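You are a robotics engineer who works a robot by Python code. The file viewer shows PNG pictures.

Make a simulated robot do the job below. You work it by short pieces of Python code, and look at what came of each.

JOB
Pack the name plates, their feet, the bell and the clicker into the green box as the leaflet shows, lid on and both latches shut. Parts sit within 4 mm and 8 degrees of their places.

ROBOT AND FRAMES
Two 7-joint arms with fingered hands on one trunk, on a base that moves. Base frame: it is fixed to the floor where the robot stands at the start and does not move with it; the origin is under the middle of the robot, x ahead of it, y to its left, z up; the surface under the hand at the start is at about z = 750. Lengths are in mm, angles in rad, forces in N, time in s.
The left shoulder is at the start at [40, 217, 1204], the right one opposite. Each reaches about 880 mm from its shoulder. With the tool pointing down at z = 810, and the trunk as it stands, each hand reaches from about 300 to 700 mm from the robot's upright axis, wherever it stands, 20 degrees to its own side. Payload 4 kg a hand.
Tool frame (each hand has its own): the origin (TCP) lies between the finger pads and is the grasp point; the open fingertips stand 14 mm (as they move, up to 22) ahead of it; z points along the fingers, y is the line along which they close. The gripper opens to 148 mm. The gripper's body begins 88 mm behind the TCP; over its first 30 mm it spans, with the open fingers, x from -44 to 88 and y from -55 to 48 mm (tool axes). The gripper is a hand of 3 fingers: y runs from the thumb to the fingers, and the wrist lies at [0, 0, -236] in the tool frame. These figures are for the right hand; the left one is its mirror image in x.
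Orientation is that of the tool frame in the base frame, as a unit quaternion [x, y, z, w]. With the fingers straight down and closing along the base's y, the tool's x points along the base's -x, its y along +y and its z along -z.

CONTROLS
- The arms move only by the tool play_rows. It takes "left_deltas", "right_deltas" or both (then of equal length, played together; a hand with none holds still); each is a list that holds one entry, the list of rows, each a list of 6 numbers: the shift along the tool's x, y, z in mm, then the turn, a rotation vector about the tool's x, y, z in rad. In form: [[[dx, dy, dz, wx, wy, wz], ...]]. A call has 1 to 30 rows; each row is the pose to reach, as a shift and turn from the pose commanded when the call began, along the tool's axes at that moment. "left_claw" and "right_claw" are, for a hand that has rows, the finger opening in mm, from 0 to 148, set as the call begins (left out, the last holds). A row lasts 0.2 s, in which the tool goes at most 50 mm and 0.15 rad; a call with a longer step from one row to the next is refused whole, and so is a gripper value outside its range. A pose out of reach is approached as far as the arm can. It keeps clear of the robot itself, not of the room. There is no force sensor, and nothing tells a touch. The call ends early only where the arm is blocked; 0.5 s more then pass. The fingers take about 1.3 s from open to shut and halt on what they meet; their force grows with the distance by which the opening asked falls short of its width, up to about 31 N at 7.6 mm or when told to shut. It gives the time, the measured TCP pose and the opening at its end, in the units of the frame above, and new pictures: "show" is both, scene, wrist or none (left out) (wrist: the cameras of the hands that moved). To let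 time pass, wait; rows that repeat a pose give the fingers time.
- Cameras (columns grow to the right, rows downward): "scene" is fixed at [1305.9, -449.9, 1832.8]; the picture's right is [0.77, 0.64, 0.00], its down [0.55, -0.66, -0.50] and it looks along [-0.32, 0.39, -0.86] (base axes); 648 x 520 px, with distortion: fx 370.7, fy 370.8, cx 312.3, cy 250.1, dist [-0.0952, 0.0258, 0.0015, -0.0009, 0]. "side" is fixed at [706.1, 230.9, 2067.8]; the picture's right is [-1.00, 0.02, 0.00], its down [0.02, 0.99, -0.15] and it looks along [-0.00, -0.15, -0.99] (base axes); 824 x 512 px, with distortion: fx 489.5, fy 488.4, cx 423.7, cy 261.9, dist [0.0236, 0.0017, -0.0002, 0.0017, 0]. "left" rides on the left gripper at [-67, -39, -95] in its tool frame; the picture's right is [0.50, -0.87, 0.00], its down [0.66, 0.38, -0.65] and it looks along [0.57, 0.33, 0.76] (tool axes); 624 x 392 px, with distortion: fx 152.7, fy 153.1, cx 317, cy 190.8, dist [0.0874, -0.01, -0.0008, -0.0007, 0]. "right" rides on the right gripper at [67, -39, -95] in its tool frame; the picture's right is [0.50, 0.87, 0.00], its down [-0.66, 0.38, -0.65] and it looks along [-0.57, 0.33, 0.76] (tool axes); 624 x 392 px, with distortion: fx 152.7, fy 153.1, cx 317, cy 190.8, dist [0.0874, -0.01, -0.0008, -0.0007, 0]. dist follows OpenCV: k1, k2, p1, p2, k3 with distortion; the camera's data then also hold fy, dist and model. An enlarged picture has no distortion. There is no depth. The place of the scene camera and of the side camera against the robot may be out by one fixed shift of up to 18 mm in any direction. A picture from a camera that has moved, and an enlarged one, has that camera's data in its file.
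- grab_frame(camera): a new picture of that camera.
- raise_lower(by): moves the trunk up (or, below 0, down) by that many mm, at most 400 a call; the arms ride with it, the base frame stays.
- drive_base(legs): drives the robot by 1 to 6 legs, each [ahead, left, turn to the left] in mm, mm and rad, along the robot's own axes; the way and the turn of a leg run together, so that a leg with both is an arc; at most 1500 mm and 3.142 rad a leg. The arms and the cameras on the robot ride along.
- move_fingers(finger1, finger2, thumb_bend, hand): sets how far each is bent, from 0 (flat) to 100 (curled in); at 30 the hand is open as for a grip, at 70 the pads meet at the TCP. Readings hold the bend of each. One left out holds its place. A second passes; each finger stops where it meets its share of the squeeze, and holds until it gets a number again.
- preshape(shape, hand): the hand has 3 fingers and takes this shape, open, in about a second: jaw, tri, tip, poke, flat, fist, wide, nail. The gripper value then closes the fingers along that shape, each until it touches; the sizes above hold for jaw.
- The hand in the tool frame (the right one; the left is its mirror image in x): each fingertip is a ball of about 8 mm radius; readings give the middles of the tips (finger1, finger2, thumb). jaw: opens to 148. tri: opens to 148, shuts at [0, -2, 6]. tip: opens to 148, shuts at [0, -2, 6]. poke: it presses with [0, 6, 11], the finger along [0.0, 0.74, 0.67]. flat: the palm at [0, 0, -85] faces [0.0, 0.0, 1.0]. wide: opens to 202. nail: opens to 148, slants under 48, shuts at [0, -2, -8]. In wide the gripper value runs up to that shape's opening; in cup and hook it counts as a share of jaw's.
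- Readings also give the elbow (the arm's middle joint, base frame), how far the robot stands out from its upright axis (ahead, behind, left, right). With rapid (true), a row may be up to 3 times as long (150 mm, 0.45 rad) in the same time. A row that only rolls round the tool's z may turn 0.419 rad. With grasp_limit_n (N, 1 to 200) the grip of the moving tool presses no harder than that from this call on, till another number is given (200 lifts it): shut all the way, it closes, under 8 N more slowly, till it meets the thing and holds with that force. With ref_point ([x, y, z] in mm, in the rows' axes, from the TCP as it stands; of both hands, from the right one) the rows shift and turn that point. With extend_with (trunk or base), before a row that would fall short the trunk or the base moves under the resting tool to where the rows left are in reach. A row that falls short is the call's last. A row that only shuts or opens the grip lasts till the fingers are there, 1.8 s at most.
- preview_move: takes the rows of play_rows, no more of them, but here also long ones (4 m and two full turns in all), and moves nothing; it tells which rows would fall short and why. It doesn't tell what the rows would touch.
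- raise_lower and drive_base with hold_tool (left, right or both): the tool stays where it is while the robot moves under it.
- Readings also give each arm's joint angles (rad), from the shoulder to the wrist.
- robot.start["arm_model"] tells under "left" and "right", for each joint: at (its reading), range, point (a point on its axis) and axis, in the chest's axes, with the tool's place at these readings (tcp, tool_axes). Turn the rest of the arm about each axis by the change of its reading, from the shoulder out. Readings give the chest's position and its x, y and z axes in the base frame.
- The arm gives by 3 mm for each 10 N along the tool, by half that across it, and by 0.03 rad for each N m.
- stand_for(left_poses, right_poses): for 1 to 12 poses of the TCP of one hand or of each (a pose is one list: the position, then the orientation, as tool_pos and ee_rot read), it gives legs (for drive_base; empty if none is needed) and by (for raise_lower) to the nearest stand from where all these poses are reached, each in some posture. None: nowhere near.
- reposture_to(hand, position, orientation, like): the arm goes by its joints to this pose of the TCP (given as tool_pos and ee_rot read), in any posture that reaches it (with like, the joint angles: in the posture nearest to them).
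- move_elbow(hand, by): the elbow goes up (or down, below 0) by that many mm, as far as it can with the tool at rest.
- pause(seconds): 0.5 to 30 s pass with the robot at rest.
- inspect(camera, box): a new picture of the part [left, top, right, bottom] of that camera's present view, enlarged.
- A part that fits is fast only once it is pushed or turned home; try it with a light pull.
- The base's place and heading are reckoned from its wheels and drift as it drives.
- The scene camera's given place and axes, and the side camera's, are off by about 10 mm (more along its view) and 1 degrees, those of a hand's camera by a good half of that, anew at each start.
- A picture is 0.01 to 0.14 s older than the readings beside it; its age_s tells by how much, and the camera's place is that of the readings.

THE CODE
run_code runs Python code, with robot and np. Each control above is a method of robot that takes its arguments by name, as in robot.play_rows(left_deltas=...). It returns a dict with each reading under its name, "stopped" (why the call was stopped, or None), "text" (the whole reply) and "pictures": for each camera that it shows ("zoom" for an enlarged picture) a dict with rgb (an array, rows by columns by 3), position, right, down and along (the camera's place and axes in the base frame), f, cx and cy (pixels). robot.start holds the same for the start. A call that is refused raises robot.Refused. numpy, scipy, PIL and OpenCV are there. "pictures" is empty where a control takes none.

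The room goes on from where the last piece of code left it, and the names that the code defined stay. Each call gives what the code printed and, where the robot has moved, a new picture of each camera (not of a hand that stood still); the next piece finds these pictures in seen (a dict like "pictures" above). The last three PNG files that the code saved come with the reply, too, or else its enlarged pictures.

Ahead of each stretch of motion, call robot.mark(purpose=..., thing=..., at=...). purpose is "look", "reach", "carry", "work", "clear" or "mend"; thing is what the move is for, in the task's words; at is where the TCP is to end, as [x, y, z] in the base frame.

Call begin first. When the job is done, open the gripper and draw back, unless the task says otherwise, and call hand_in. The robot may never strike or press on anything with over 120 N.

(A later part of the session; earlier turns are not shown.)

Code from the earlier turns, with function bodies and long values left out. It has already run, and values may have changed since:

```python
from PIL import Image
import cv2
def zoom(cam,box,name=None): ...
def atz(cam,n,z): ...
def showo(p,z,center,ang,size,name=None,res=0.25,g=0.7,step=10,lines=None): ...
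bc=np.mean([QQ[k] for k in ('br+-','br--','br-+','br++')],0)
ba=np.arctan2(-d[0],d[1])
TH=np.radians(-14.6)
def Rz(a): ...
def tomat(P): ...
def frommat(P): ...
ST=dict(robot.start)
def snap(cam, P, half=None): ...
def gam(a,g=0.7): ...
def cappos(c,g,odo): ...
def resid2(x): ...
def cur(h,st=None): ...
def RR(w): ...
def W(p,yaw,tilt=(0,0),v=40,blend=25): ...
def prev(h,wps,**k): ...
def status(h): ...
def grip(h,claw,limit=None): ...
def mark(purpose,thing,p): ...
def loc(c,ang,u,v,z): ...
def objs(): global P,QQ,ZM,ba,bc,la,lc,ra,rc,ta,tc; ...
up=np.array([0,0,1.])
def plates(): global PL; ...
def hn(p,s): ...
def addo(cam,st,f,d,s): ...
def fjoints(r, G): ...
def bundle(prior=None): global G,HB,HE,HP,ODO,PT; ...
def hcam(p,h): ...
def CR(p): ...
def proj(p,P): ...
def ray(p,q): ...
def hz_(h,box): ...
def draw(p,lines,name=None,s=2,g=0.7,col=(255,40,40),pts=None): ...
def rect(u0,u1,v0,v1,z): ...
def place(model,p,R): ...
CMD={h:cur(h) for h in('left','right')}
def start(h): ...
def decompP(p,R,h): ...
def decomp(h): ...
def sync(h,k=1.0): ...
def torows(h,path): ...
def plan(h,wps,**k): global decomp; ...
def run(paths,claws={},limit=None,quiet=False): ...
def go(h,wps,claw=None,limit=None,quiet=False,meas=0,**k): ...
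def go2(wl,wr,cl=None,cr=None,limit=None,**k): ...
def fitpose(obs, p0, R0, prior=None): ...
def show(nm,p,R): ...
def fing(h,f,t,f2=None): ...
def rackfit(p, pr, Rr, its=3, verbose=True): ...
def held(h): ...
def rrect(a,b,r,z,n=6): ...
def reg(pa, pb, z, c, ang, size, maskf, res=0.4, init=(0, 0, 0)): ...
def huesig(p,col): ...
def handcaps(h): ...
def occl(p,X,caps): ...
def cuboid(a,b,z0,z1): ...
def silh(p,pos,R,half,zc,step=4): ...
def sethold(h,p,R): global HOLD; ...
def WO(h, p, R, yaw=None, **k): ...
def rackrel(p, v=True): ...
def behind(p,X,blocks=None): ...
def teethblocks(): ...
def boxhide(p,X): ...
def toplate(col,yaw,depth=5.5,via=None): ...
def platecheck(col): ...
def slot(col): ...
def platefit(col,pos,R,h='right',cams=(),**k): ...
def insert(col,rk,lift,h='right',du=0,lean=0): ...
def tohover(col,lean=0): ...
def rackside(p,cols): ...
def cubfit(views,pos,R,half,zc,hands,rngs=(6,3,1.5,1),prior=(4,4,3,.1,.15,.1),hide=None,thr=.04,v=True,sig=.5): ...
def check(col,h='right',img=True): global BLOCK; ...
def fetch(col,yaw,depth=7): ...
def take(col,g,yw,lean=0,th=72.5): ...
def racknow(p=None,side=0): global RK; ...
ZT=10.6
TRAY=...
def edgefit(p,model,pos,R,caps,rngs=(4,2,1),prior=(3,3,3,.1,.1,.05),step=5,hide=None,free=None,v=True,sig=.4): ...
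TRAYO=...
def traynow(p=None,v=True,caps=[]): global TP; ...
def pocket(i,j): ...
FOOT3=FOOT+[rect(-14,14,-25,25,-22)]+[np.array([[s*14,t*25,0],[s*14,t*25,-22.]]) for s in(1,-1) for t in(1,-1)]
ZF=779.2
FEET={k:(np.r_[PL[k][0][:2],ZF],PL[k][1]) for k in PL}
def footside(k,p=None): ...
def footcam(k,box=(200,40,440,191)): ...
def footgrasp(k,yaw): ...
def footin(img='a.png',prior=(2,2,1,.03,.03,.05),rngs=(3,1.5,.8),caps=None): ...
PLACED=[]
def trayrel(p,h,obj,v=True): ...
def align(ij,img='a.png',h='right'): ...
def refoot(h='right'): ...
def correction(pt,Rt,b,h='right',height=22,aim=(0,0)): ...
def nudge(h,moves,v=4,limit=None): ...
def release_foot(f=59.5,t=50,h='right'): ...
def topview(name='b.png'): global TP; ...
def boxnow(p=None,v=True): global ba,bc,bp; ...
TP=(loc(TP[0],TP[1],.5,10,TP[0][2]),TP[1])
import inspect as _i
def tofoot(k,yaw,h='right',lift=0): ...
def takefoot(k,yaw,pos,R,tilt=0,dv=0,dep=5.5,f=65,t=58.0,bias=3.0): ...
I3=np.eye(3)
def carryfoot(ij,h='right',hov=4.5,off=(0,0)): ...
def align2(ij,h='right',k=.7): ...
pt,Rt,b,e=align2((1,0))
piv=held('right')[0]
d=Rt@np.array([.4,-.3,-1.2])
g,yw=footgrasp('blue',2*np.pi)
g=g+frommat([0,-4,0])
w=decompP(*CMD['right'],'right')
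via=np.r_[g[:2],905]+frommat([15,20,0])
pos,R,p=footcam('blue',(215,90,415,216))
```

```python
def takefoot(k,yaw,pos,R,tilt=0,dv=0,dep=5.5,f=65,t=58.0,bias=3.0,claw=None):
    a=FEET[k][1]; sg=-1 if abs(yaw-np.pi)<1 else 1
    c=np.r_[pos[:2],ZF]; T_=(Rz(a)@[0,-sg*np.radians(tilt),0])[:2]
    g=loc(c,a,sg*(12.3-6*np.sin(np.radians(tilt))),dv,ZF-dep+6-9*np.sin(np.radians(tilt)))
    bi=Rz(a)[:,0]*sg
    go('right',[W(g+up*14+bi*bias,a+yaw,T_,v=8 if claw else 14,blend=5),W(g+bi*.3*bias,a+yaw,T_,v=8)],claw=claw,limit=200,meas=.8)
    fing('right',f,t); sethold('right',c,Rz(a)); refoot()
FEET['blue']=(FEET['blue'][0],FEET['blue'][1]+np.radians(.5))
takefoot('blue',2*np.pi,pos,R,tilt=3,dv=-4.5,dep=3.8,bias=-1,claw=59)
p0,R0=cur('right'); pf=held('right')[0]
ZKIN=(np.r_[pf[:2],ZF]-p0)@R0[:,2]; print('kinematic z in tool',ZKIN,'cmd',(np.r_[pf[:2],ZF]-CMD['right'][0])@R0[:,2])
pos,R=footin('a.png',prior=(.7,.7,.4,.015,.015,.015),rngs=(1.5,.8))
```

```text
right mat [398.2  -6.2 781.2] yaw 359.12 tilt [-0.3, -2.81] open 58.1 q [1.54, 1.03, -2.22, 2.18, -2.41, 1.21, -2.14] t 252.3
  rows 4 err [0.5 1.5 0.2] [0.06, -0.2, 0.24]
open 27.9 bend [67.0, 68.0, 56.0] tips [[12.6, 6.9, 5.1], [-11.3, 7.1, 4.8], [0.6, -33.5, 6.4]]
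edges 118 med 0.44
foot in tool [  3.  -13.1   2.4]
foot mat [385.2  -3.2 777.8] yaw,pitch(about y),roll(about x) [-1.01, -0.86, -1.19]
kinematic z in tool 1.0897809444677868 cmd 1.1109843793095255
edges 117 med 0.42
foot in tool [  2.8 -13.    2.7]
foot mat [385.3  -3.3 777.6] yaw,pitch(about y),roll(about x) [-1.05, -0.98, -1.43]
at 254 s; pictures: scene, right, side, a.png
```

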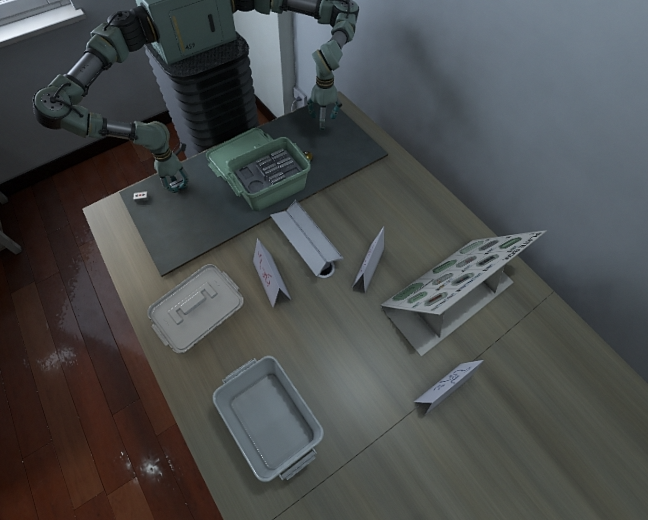

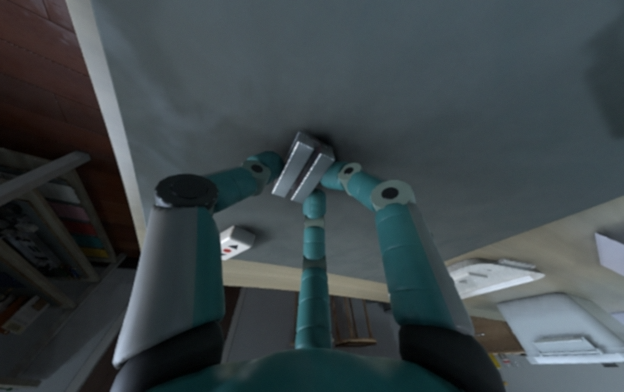

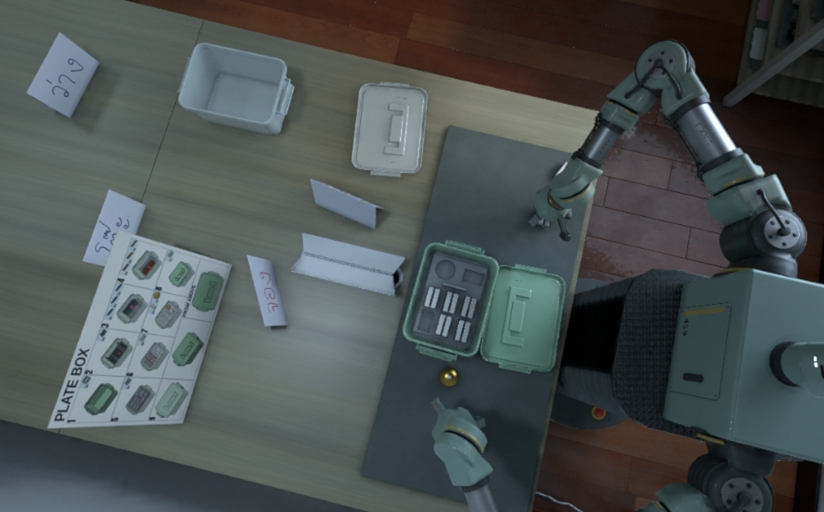

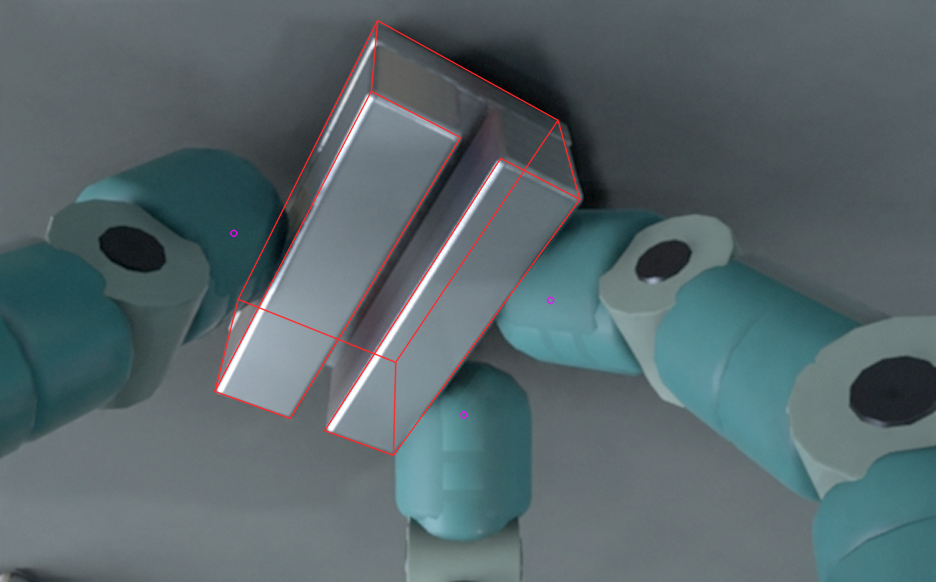

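```python
mark('carry','foot',pocket(1,1))
carryfoot((1,1),hov=6,off=(-1.2,-1.0))
pt,Rt,b,e=align2((1,1))
```

```text
right mat [642.9 346.8 868.3] yaw 358.39 tilt [0.66, -2.13] open 27.5 q [1.55, -0.11, -1.93, 0.82, -1.8, 1.5, -2.63] t 258.5
  rows 18 err [ 0.9  2.9 -2.2] [-0.0, -0.23, 0.08]
[[12.0, 7.4, 4.9], [-13.1, 6.8, 5.1], [0.1, -32.9, 6.1]]
edges 114 med 0.48
foot in tool [  2.2 -12.1   2.2]
foot mat [630.9 349.4 865.6] yaw,pitch(about y),roll(about x) [-1.5, -1.48, -0.11]
edges 114 med 0.44
foot in tool [  2.2 -12.1   2.2]
foot mat [630.9 349.3 865.6] yaw,pitch(about y),roll(about x) [-1.4, -1.72, -0.05]
edges 85 med 0.35
tray seen off by [ 0.2  1.7 -0. ] | bottom vs pocket (u,v,h) [1.42, -0.86, 4.12] yaw,tilts [0.11, -1.57, 0.1]
depth corr 0.78 -> [1.21, -0.44, 4.89] TCP in box [ 56.8  65.6 868.3]
at 259 s; pictures: scene, right, side, a.png
```

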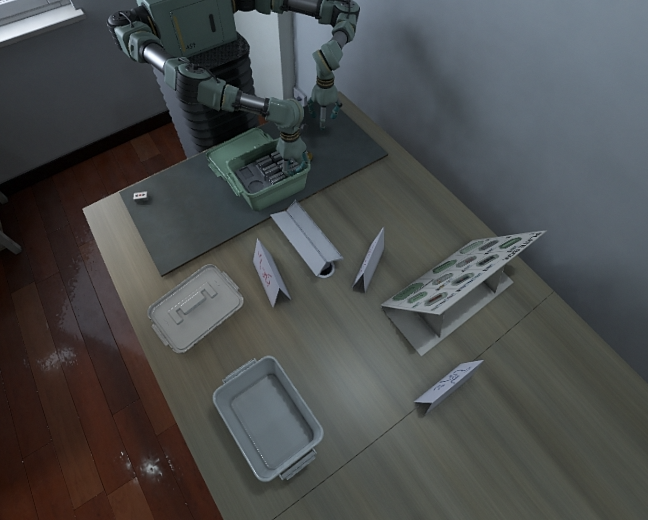

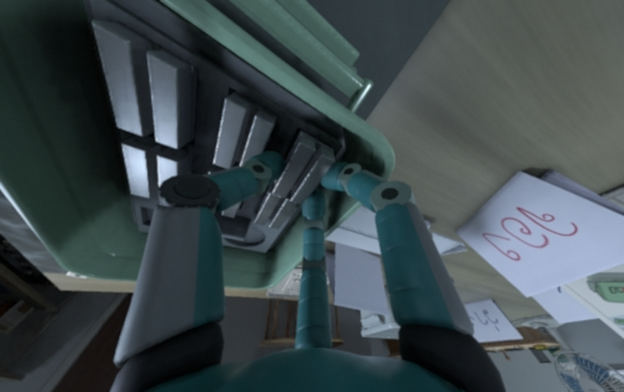

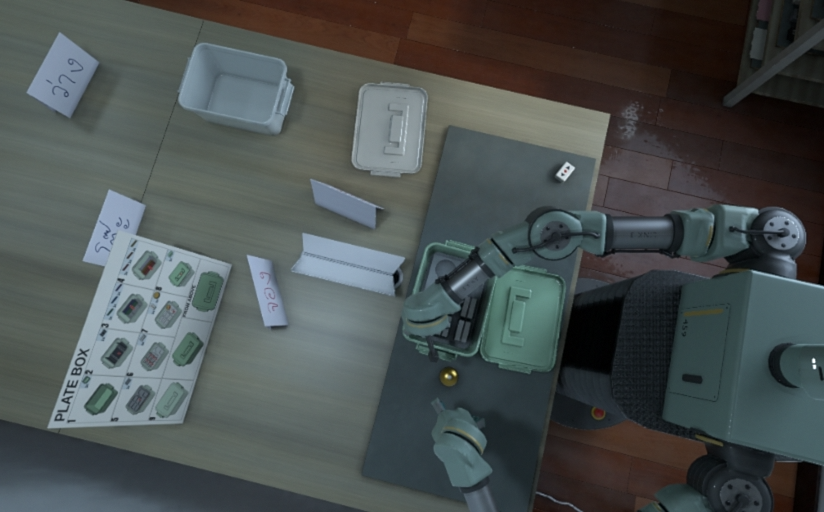

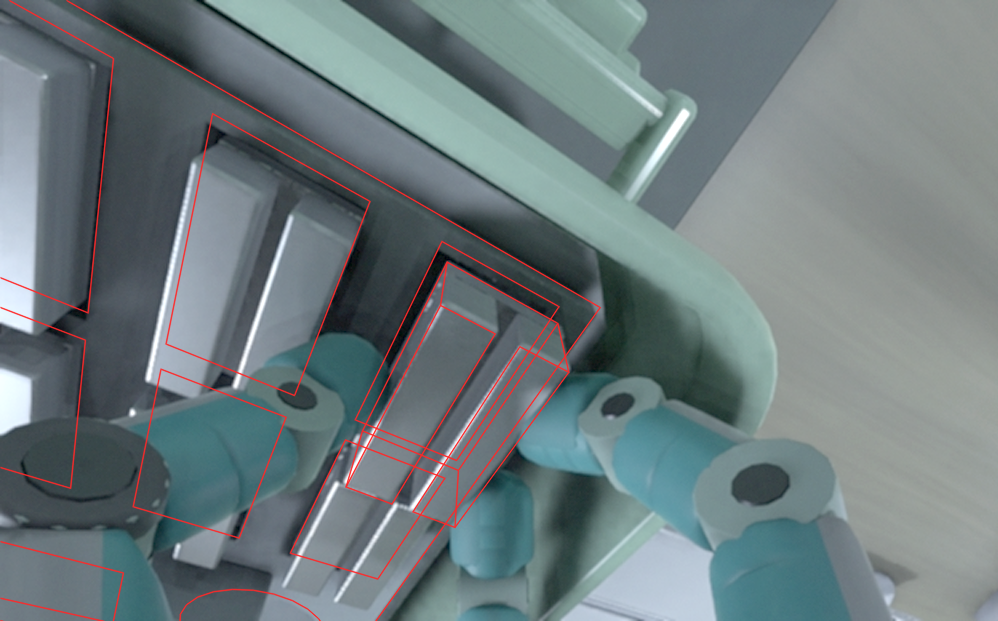

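```python
p=hz_('right',[215,75,365,169]); pos,R=held('right')
a=draw(p,place(FOOT3,pos,R)+place(TRAY[:9],pt,Rt),None,1.6,.45); a0=draw(p,[],None,1.6,.45)
def stretch(a,lo=60,hi=170): return np.clip((a.astype(float)-lo)/(hi-lo)*255,0,255).astype(np.uint8)
Image.fromarray(stretch(a)).save('a.png'); Image.fromarray(stretch(a0)).save('c.png')
```

```text
at 259 s; pictures: a.png, c.png
```

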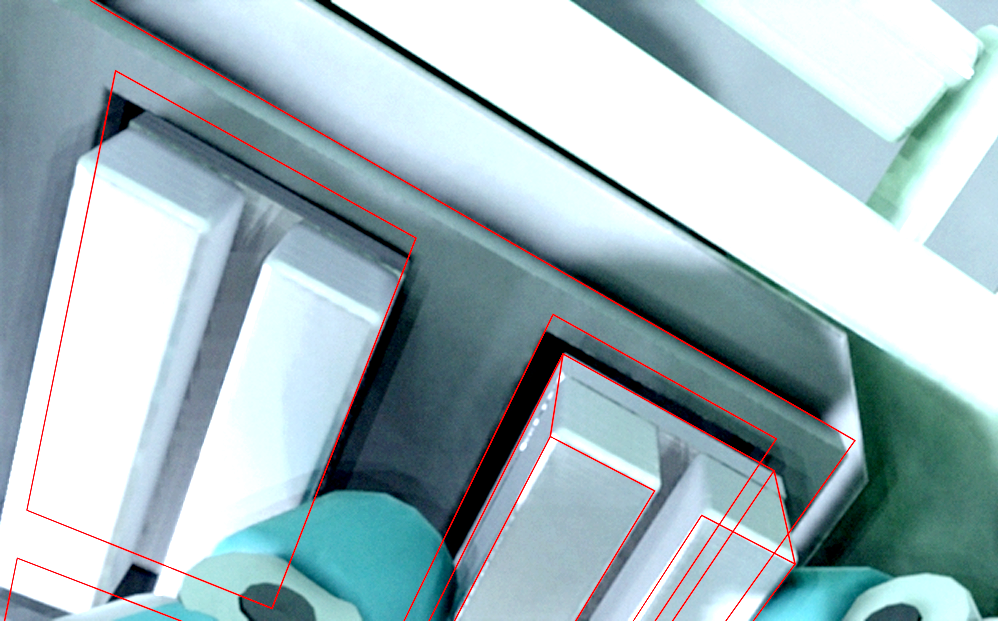

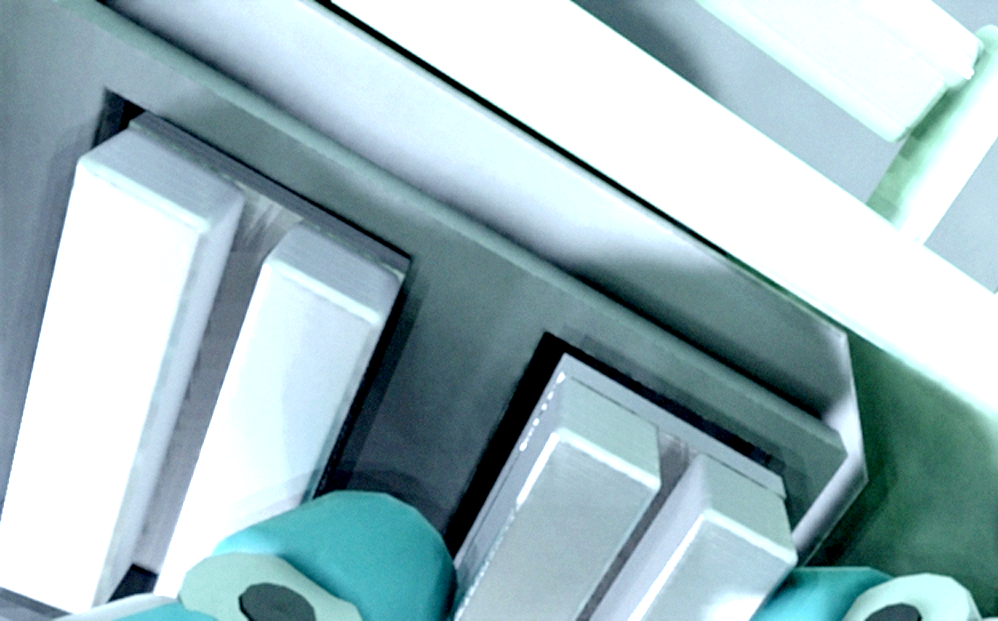

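```python
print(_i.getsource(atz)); print(TRAY[1].round(1).tolist())
px=[(107,88),(411,259),(547,332)]; mod=[(-15.15,94.2),(15.15,94.2),(30.85,94.2)]
Z=pt[2]+ZT; E=[]
for (x,y),m in zip(px,mod):
    X=atz(p,[(x+.5)/1.6-.5,(y+.5)/1.6-.5],Z); e_=((X-pt)@Rt)[:2]-m; E.append(e_); print(e_.round(2))
E=np.mean(E,0); b2=b-np.r_[E,0]; print('bottom vs pocket',b2.round(2).tolist())
# foot's own lower corners
for (x,y) in [(565,355),(783,478)]:
    X=atz(p,[(x+.5)/1.6-.5,(y+.5)/1.6-.5],Z+b[2]); print('foot corner',(((X-pt)@Rt)[:2]-E).round(2).tolist(),'want (32|60, 93)')
```

```text
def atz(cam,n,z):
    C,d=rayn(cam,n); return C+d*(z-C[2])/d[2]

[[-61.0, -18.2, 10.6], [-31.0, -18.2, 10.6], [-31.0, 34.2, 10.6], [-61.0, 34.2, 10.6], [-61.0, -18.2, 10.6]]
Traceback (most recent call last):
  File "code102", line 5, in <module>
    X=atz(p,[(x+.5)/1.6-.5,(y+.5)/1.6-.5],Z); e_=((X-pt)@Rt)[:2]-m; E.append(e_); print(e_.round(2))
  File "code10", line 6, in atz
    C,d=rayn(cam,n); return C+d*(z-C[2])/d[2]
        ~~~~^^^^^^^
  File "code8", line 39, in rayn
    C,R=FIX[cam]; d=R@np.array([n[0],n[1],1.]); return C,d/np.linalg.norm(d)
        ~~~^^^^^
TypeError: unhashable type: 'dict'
at 259 s; pictures: none, as the robot has not moved
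```

```python
def pixz(p,xy,z,s=1.0):
    C,Rm=CR(p); q=(np.array(xy,float)+.5)/s-.5
    d=Rm@np.array([(q[0]-p['cx'])/p['f'],(q[1]-p['cy'])/p['f'],1.]); return C+d*(z-C[2])/d[2]
X=pixz(p,(547,332),Z,1.6); print('check',(proj(p,X[None])+.5)*1.6-.5)
E=[]
for xy,m in zip(px,mod):
    e_=((pixz(p,xy,Z,1.6)-pt)@Rt)[:2]-m; E.append(e_); print(e_.round(2).tolist())
E=np.mean(E,0); b2=b-np.r_[E,0]; print('bottom vs pocket',b2.round(2).tolist())
for xy in [(565,355),(783,478)]:
    X=pixz(p,xy,Z+b[2],1.6); print('foot corner',(((X-pt)@Rt)[:2]-E).round(2).tolist(),'want (32|60, 93)')
```

```text
check [[547. 332.]]
[-0.14, -1.77]
[0.21, -2.16]
[0.44, -2.02]
bottom vs pocket [1.04, 1.55, 4.89]
foot corner [33.34, 94.51] want (32|60, 93)
foot corner [62.58, 94.01] want (32|60, 93)
at 259 s; pictures: none, as the robot has not moved
```

```python
piv=held('right')[0]; d=Rt@np.array([-1.1,-1.2,0])
nudge('right',[(d-up*1.5,I3,piv),(d-up*7.0,I3,piv)],v=2.5)
print(ST['right_bend'],ST['right_fingertips']); refoot()
topview('b.png')
p=hz_('right',[255,100,375,175]); a0=draw(p,[],None,1.6,.45); Image.fromarray(stretch(a0,50,200)).save('c.png')
print((cur('right')[0]-np.r_[bc[:2],0])@Rz(ba))
```

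```text
[67.0, 67.0, 57.0] [[12.0, 7.4, 4.9], [-13.1, 6.8, 5.1], [0.1, -32.9, 6.1]]
edges 117 med 0.28
foot in tool [  2.4 -12.5   1.6]
foot mat [628.3 346.2 860.4] yaw,pitch(about y),roll(about x) [-2.37, -0.4, -0.08]
box shift [-7.7  6.5] -1.84 corr 0.32 -> [583.9 283.2 868.3]
tray in box [-1.9 -1.9] 0.44
[ 54.6  62.1 862.5]
at 260 s; pictures: scene, right, side, b.png, c.png
```

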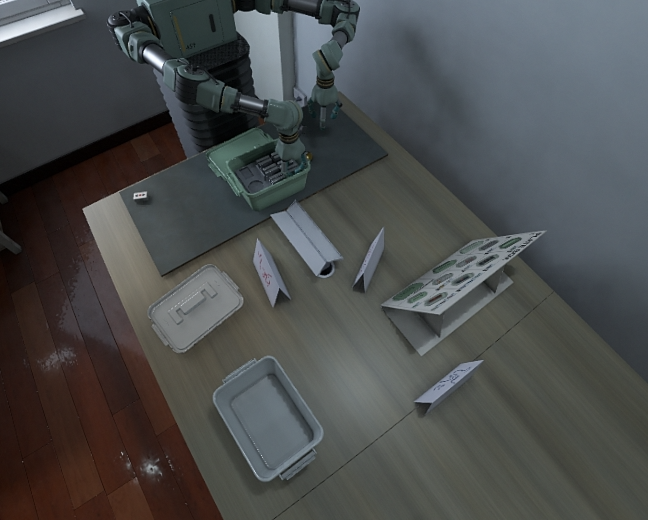

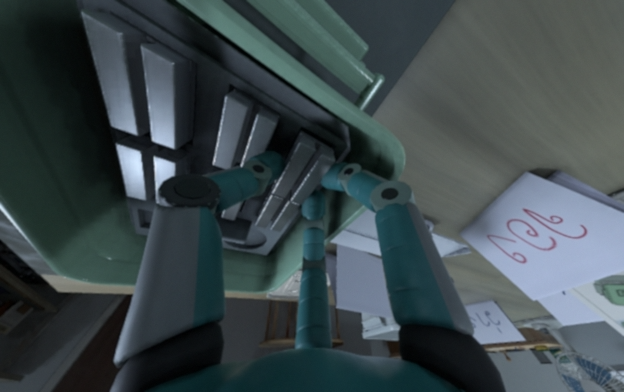

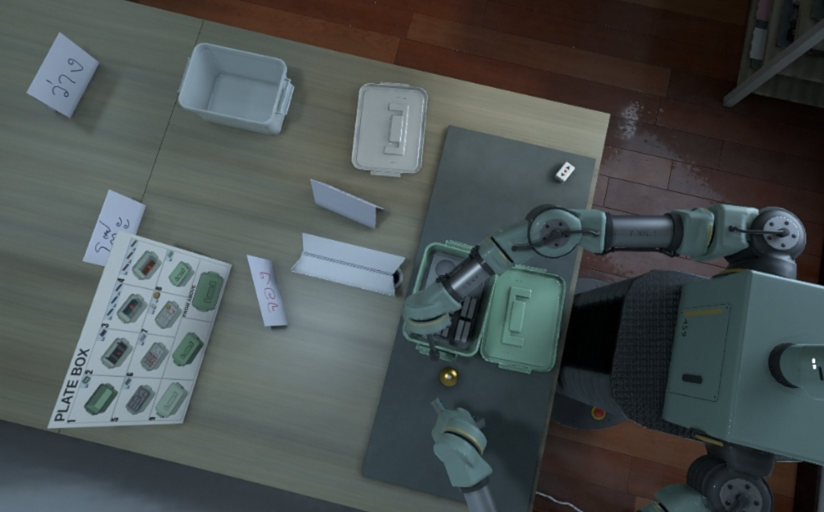

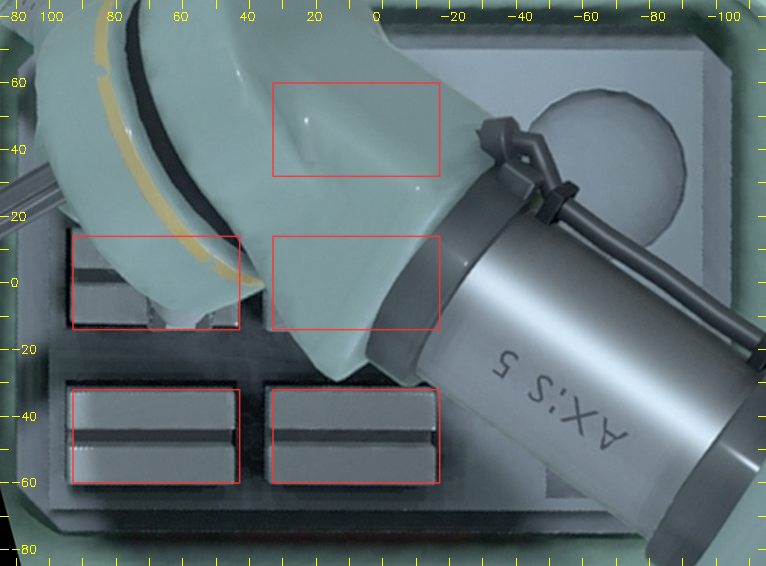

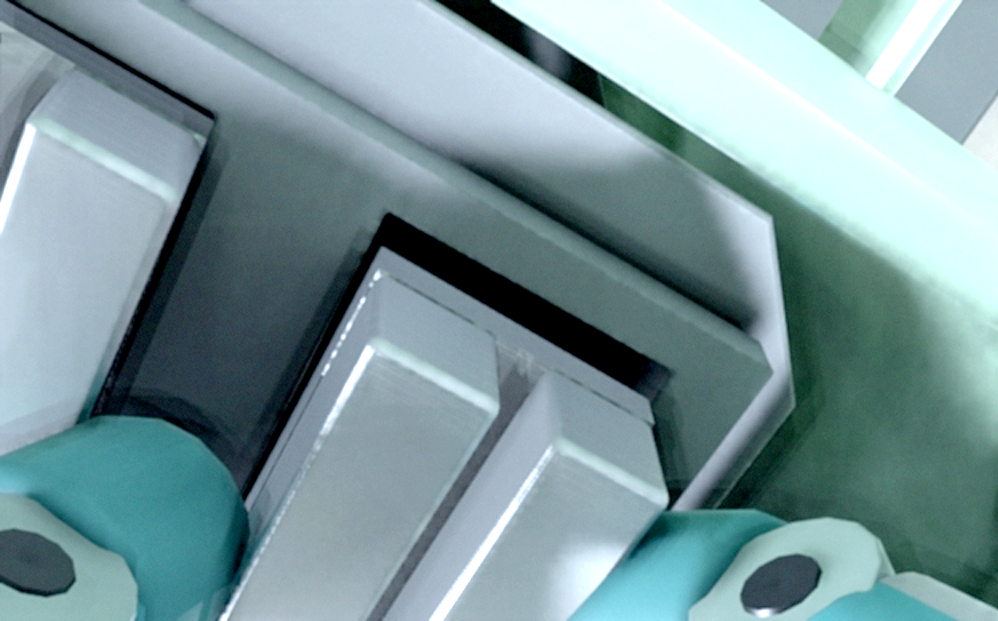

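```python
Rt=Rz(TP[1]); Z=839.3
P1=[pixz(p,xy,Z,1.6) for xy in [(387,212),(669,369)]]
print([((x-TP[0])@Rt).round(1).tolist() for x in P1])
for hh in (1,0,-1,-2):
    F1=[pixz(p,xy,Z+hh,1.6) for xy in [(383,247),(649,398)]]
    print(hh,[((f-x)@Rt)[:2].round(2).tolist() for f,x in zip(F1,P1)],'centred would be (+1.15,-1.2),(-1.15,-1.2)')
status('right'); print('cmd',tomat(CMD['right'][0]))
```

```text
[[30.7, 94.4, 10.3], [60.5, 94.4, 10.3]]
1 [[0.9, -2.53], [-0.4, -3.05]] centred would be (+1.15,-1.2),(-1.15,-1.2)
0 [[1.04, -2.87], [-0.0, -3.39]] centred would be (+1.15,-1.2),(-1.15,-1.2)
-1 [[1.18, -3.22], [0.39, -3.74]] centred would be (+1.15,-1.2),(-1.15,-1.2)
-2 [[1.32, -3.56], [0.78, -4.09]] centred would be (+1.15,-1.2),(-1.15,-1.2)
right mat [640.7 343.4 862.5] yaw 358.39 tilt [0.66, -2.13] open 27.5 q [1.54, -0.1, -1.93, 0.84, -1.8, 1.48, -2.62] t 259.5
cmd [640.9 343.5 862.8]
at 260 s; pictures: none, as the robot has not moved
```

```python
piv=held('right')[0]; d=Rt@np.array([0,1.8,0])
nudge('right',[(d+up*.3,I3,piv),(d-up*2.5,I3,piv)],v=1.8)
print(ST['right_bend'],ST['right_fingertips']); refoot()
p=hz_('right',[255,100,375,175]); a0=draw(p,[],None,1.6,.45); Image.fromarray(stretch(a0,50,200)).save('c.png')
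print((cur('right')[0]-np.r_[bc[:2],0])@Rz(ba))
```

```text
[67.0, 67.0, 57.0] [[12.0, 7.4, 4.9], [-13.1, 6.8, 5.1], [0.1, -32.9, 6.1]]
edges 115 med 0.28
foot in tool [  2.1 -12.3   2.3]
foot mat [629.3 348.9 858.1] yaw,pitch(about y),roll(about x) [-2.37, -1.18, -0.06]
[ 55.4  65.2 860.8]
at 261 s; pictures: scene, side, c.png
```

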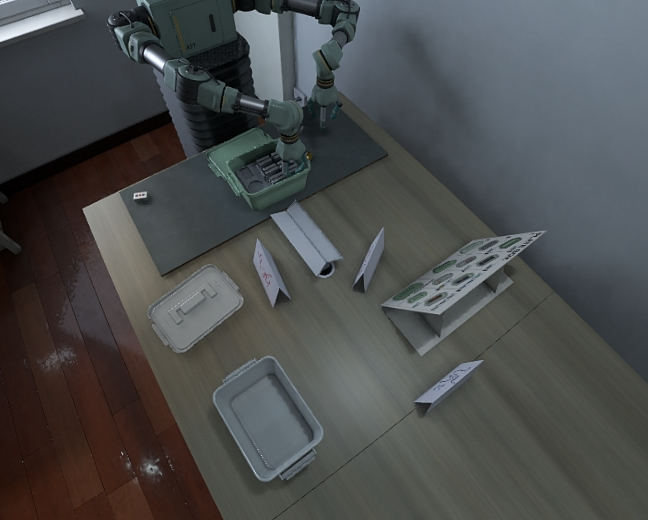

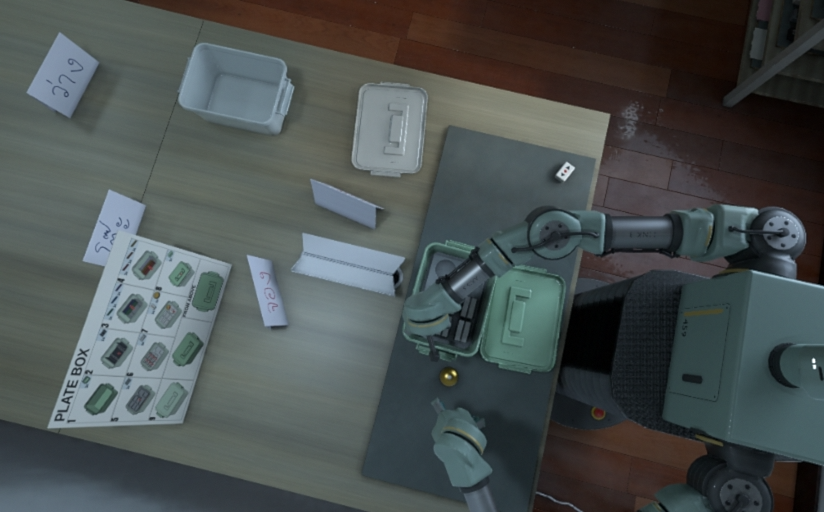

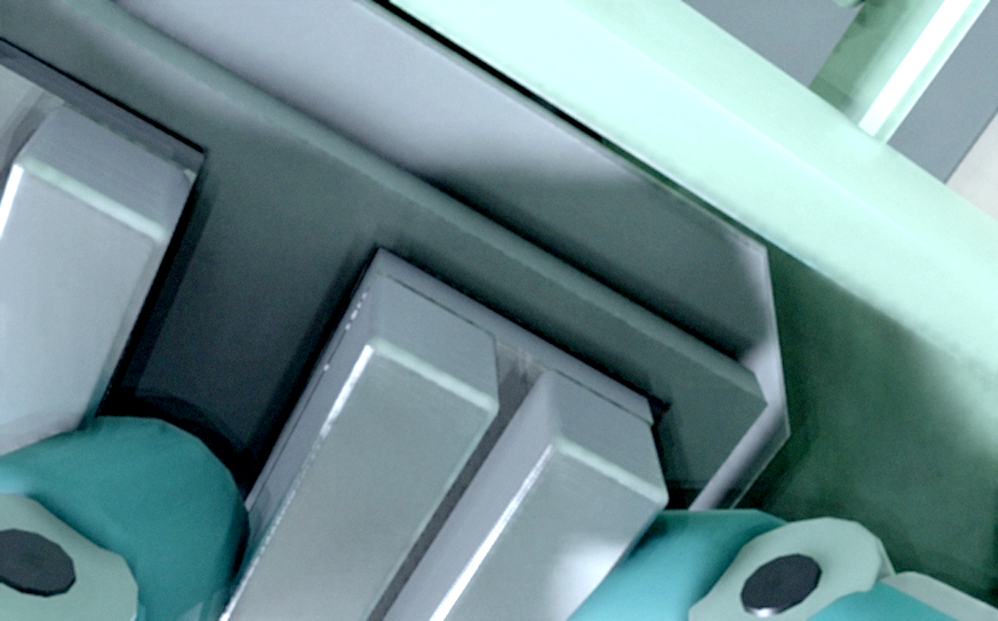

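```python
release_foot(63.3,55)
p=hz_('right',[230,100,430,226]); draw(p,[],'a.png',1.3,.5)
cc=frommat([355.5,-140,777]); print(tomat(cc))
pc=snap('side',cc); showo(pc,777,cc,TH,(80,80),'b.png',res=.12)
pl=zoom('side',[120,280,200,330]); Image.fromarray(gam(cv2.resize(pl['rgb'],None,fx=1.3,fy=1.3,interpolation=cv2.INTER_CUBIC),.8)).save('c.png')
```

```text
open 31.0 bend [66.0, 64.0, 56.0] tips [[11.9, 10.4, 5.6], [-17.7, 10.9, 4.4], [-0.3, -33.3, 5.5]]
[ 355.5 -140.   777. ]
at 262 s; pictures: scene, right, side, a.png, b.png, c.png
```

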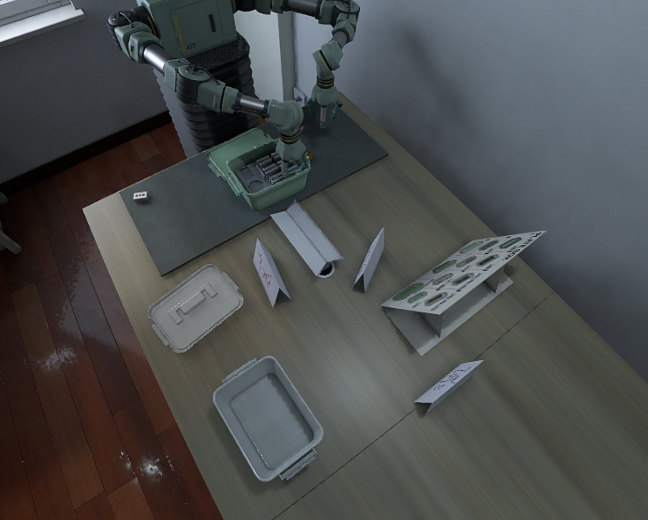

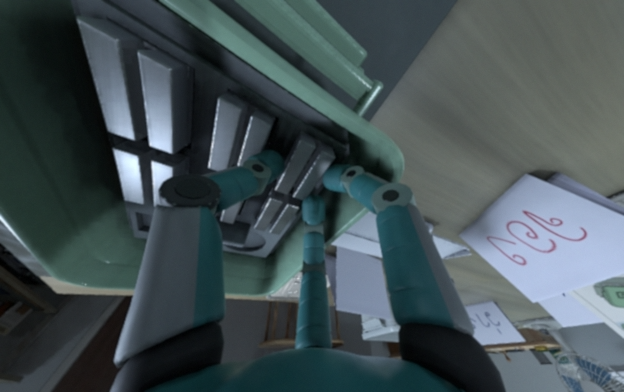

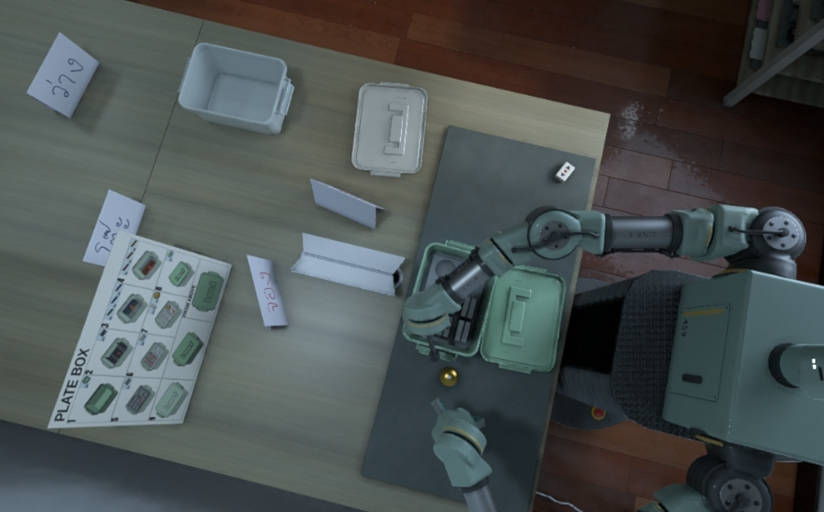

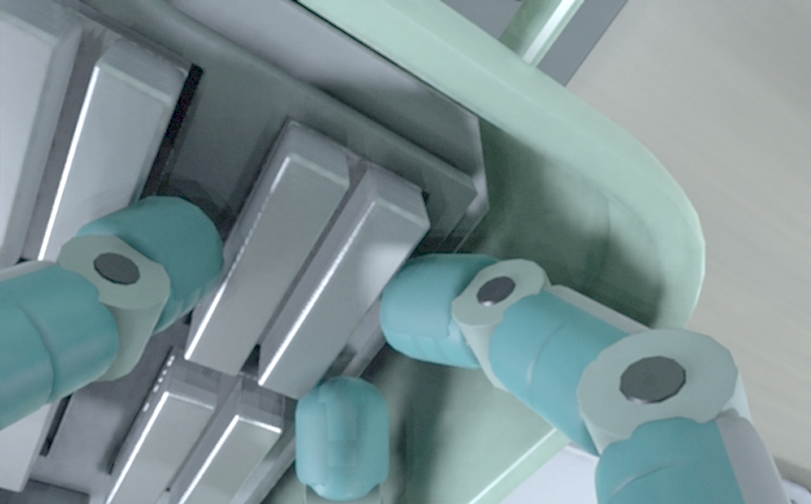

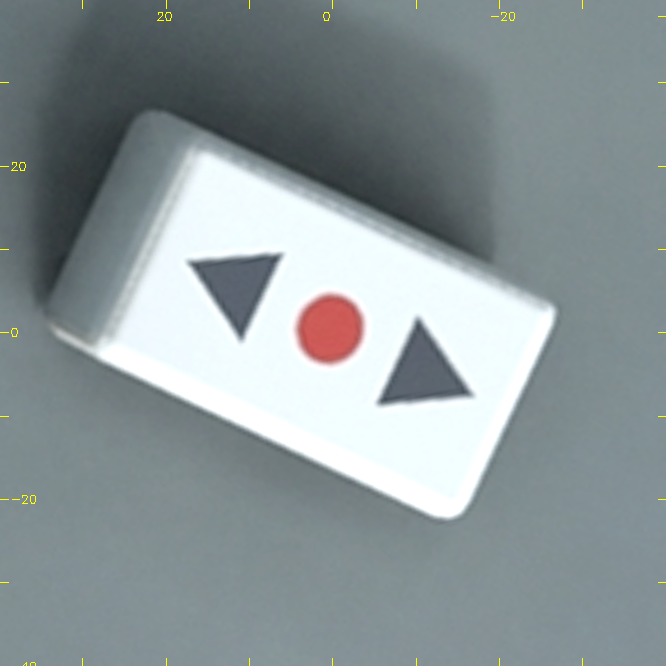

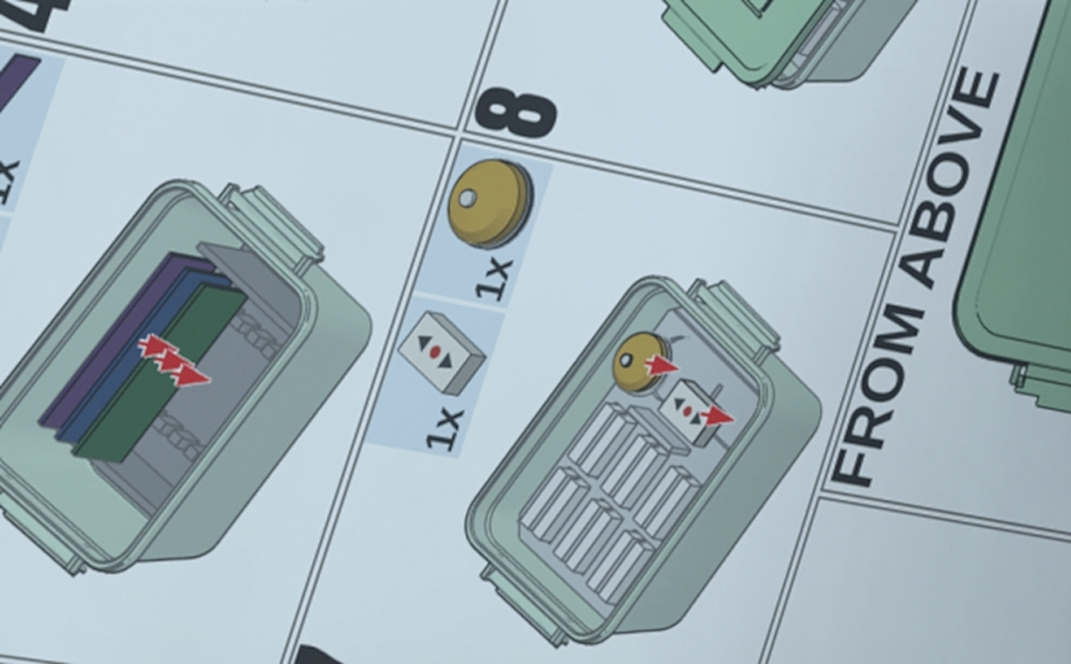

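```python
PLACED.append((1,1))
print([x.round(1).tolist() for x in TRAY[7:9]][0], len(TRAY)); print([x.round(1).tolist() for x in TRAYO][:3])
topview('b.png')
p=hz_('right',[330,130,450,205]); draw(p,[],'a.png',1.3,.6)
```

```text
[[-66.0, -84.0, 10.6], [-14.0, -84.0, 10.6], [-14.0, -52.0, 10.6], [-66.0, -52.0, 10.6], [-66.0, -84.0, 10.6]] 10
[[[76.5, 94.5, 4.0], [62.5, 108.0, 4.0], [-62.5, 108.0, 4.0], [-76.5, 94.5, 4.0], [-76.5, -94.5, 4.0], [-62.5, -108.0, 4.0], [62.5, -108.0, 4.0], [76.5, -94.5, 4.0], [76.5, 94.5, 4.0]]]
box shift [-7.6  6.5] -1.86 corr 0.33 -> [583.9 283.3 868.3]
tray in box [-2.1 -2. ] 0.62
at 262 s; pictures: b.png, a.png
```

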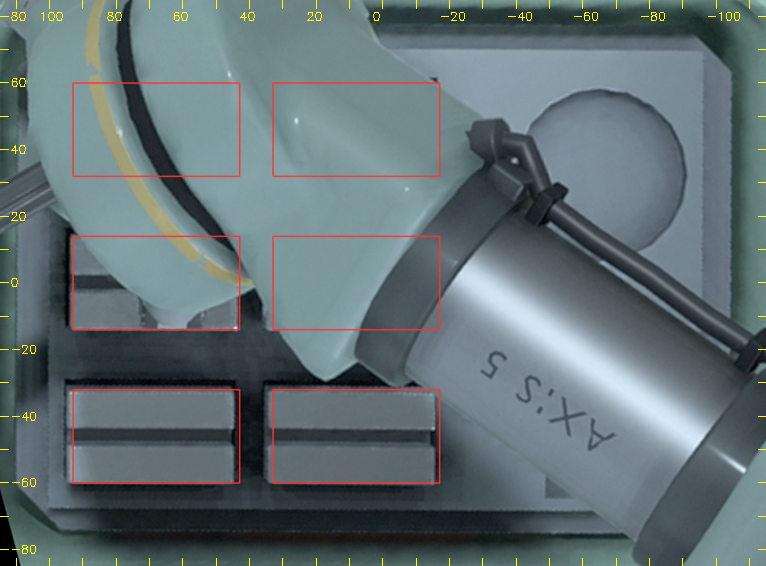

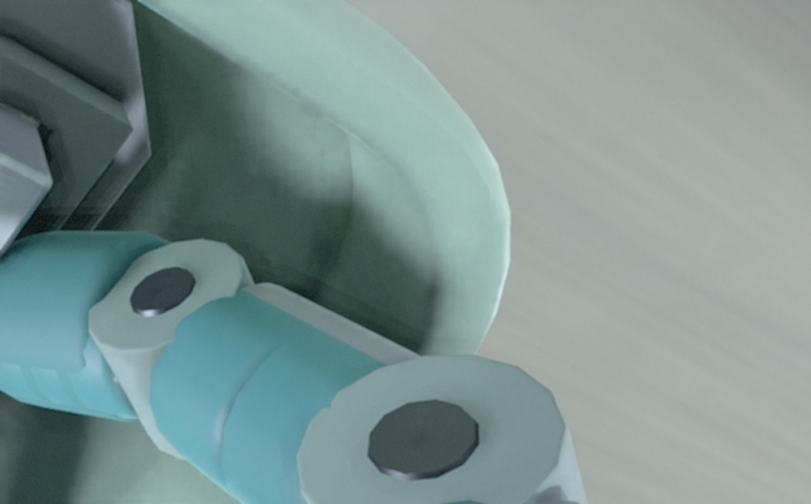

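```python
th_=np.linspace(0,2*np.pi,13)
CLK=[np.array([[18.9*s,0,0],[8.95*s,5.8,0],[8.95*s,-5.8,0],[18.9*s,0,0]]) for s in (1,-1)]+[np.c_[4.1*np.cos(th_),4.1*np.sin(th_),0*th_]]
ck,Rk=edgefit(pc,CLK,frommat([355.8,-139.7,777]),Rz(TH+np.radians(64.8)),[],rngs=(1.5,.8),prior=(2,2,.01,.0005,.0005,.05),step=1.5)
ak=np.arctan2(Rk[1,0],Rk[0,0]); print(tomat(ck),np.degrees(ak-TH))
yw=ak+1.5*np.pi; gk=loc(ck,ak,7,-14.3,777-5+6)
w=decompP(*CMD['right'],'right'); mark('reach','clicker',gk)
w1=[W(w[:3]+up*12,w[3],w[4:],v=10,blend=6),W(np.r_[w[:2],905]+frommat([-6,-4,0]),w[3],v=25)]
via=np.r_[gk[:2],905]+frommat([40,60,0]); w2=[W(via,yw,v=44,blend=55),W(gk+up*32,yw,v=30)]
prev('right',w1+w2+[W(gk,yw)])
go('right',w1,quiet=True)
go('right',w2,claw=62)
topview('b.png')
p=hz_('right',[215,90,415,216]); draw(p,place(CLK,ck,Rk)+place([rect(-25,25,-15,15,0),rect(-25,25,-15,15,-20)],ck,Rk),'a.png',1.5)
```

```text
edges 54 med 0.25
[ 356.  -139.6  777. ] 64.73274751706342
19 rows: every row is in reach
right fingertips at the last pose, as now bent (base frame): [[336.0, -229.0, 772.0], [316.0, -252.0, 774.0], [294.0, -209.0, 772.0]]
right mat [ 371.6 -140.   810.2] yaw 334.71 tilt [-0.22, 0.26] open 60.4 q [1.64, 1.42, -2.16, 2.07, -2.2, 1.31, -2.35] t 268.0
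  rows 17 err [-0.4 -0.6  0.2] [-0.02, -0.15, 0.31]
box shift [-7.6  6.5] -1.82 corr 0.52 -> [583.9 283.2 868.3]
tray in box [-1.6 -1.6] 0.26
at 268 s; pictures: scene, right, side, b.png, a.png
```

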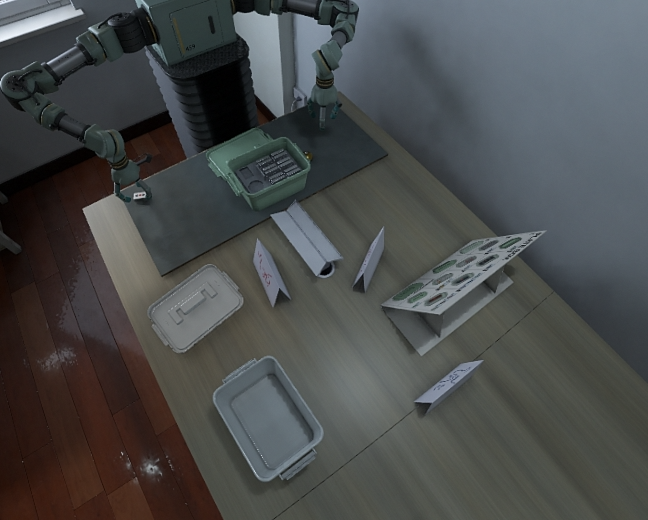

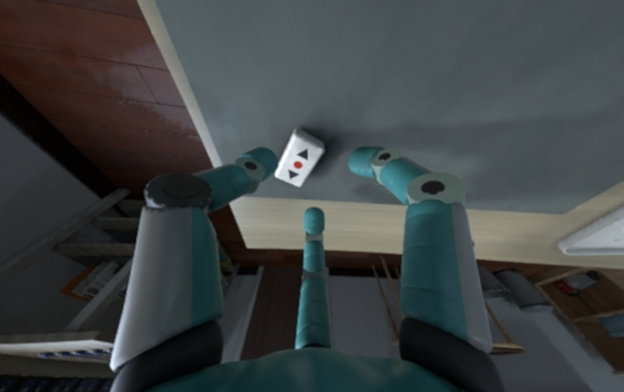

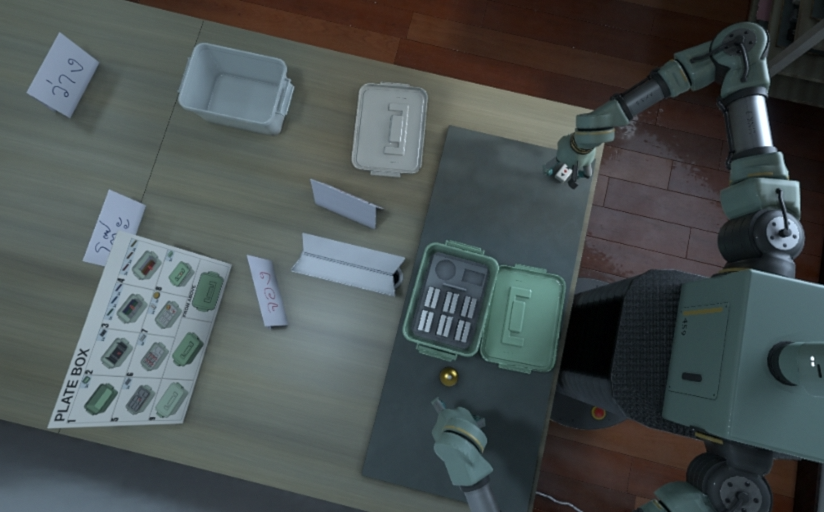

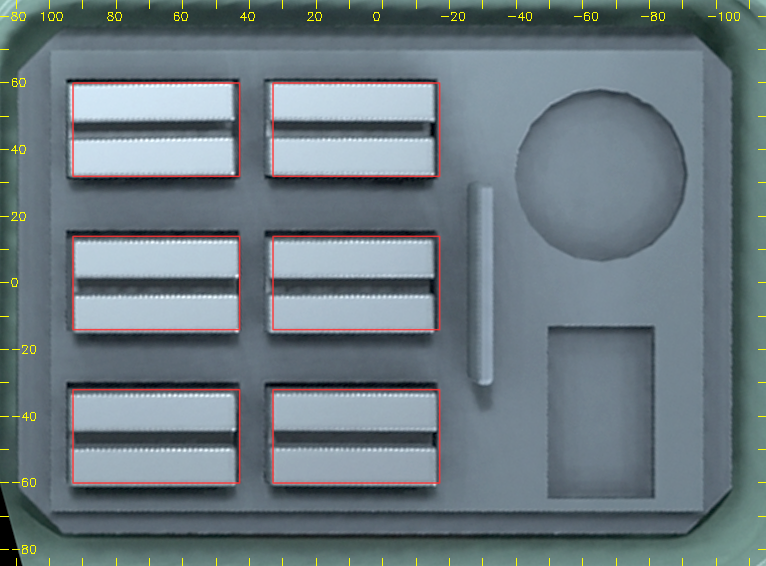

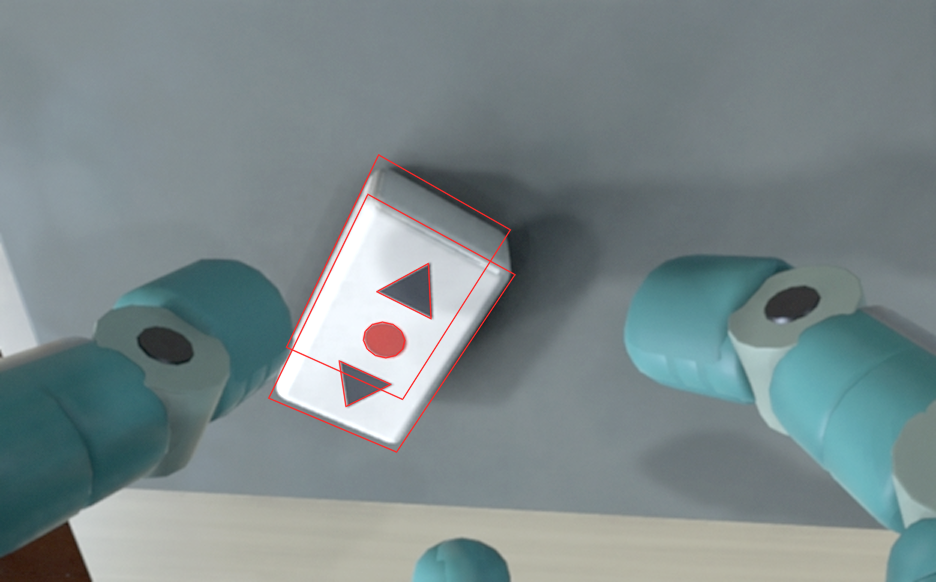

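```python
ck2,Rk2=edgefit(p,CLK,ck,Rk,[],rngs=(1.5,.8),prior=(2,2,.01,.0005,.0005,.05),step=1.5); print(tomat(ck2-ck),np.degrees(np.arctan2(Rk2[1,0],Rk2[0,0])-ak))
ckm=(ck+ck2)/2; gk=loc(ckm,ak,6.5,-14.3,777-5.5+6); bi=Rz(ak)[:,1]
go('right',[W(gk+up*14+bi*2.5,yw,v=14,blend=5),W(gk+bi*.7,yw,v=8)],limit=200,meas=.8)
fing('right',66.5,56); sethold('right',ckm,Rk)
def clkin(img='a.png',h='right'):
    p=hz_(h,[235,125,395,226]); pe,Re=held(h)
    pos,R=edgefit(p,CLK,pe,Re,[],rngs=(2.5,1.5,.8),prior=(2,2,.25,.02,.02,.05),step=1.5)
    p0,R0=cur(h); print('clicker in tool',(pos-p0)@R0); show('clicker',pos,R); sethold(h,pos,R)
    if img: draw(p,place(CLK+[rect(-25,25,-15,15,0),rect(-25,25,-15,15,-20)],pos,R),img,1.5)
    return pos,R
pos,R=clkin(); ZKIN=(np.r_[pos[:2],777]-cur('right')[0])@cur('right')[1][:,2]; print(ZKIN)
```

```text
edges 54 med 0.17
[0.3 0.  0. ] 0.141895515461655
right mat [ 370.5 -138.3  779.3] yaw 334.71 tilt [0.23, -0.1] open 60.4 q [1.55, 1.38, -2.17, 2.03, -2.21, 1.19, -2.28] t 269.2
  rows 4 err [-0.7  1.2  1.8] [-0.02, 0.2, -0.16]
open 28.2 bend [69.0, 68.0, 55.0] tips [[10.1, 5.9, 5.3], [-10.0, 7.4, 4.7], [-0.3, -35.8, 6.2]]
edges 54 med 0.1
clicker in tool [ -7.4 -14.3   2. ]
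clicker mat [ 354.3 -139.   777. ] yaw,pitch(about y),roll(about x) [66.31, 0.07, -0.18]
2.0439457947255115
at 271 s; pictures: scene, right, side, a.png
```

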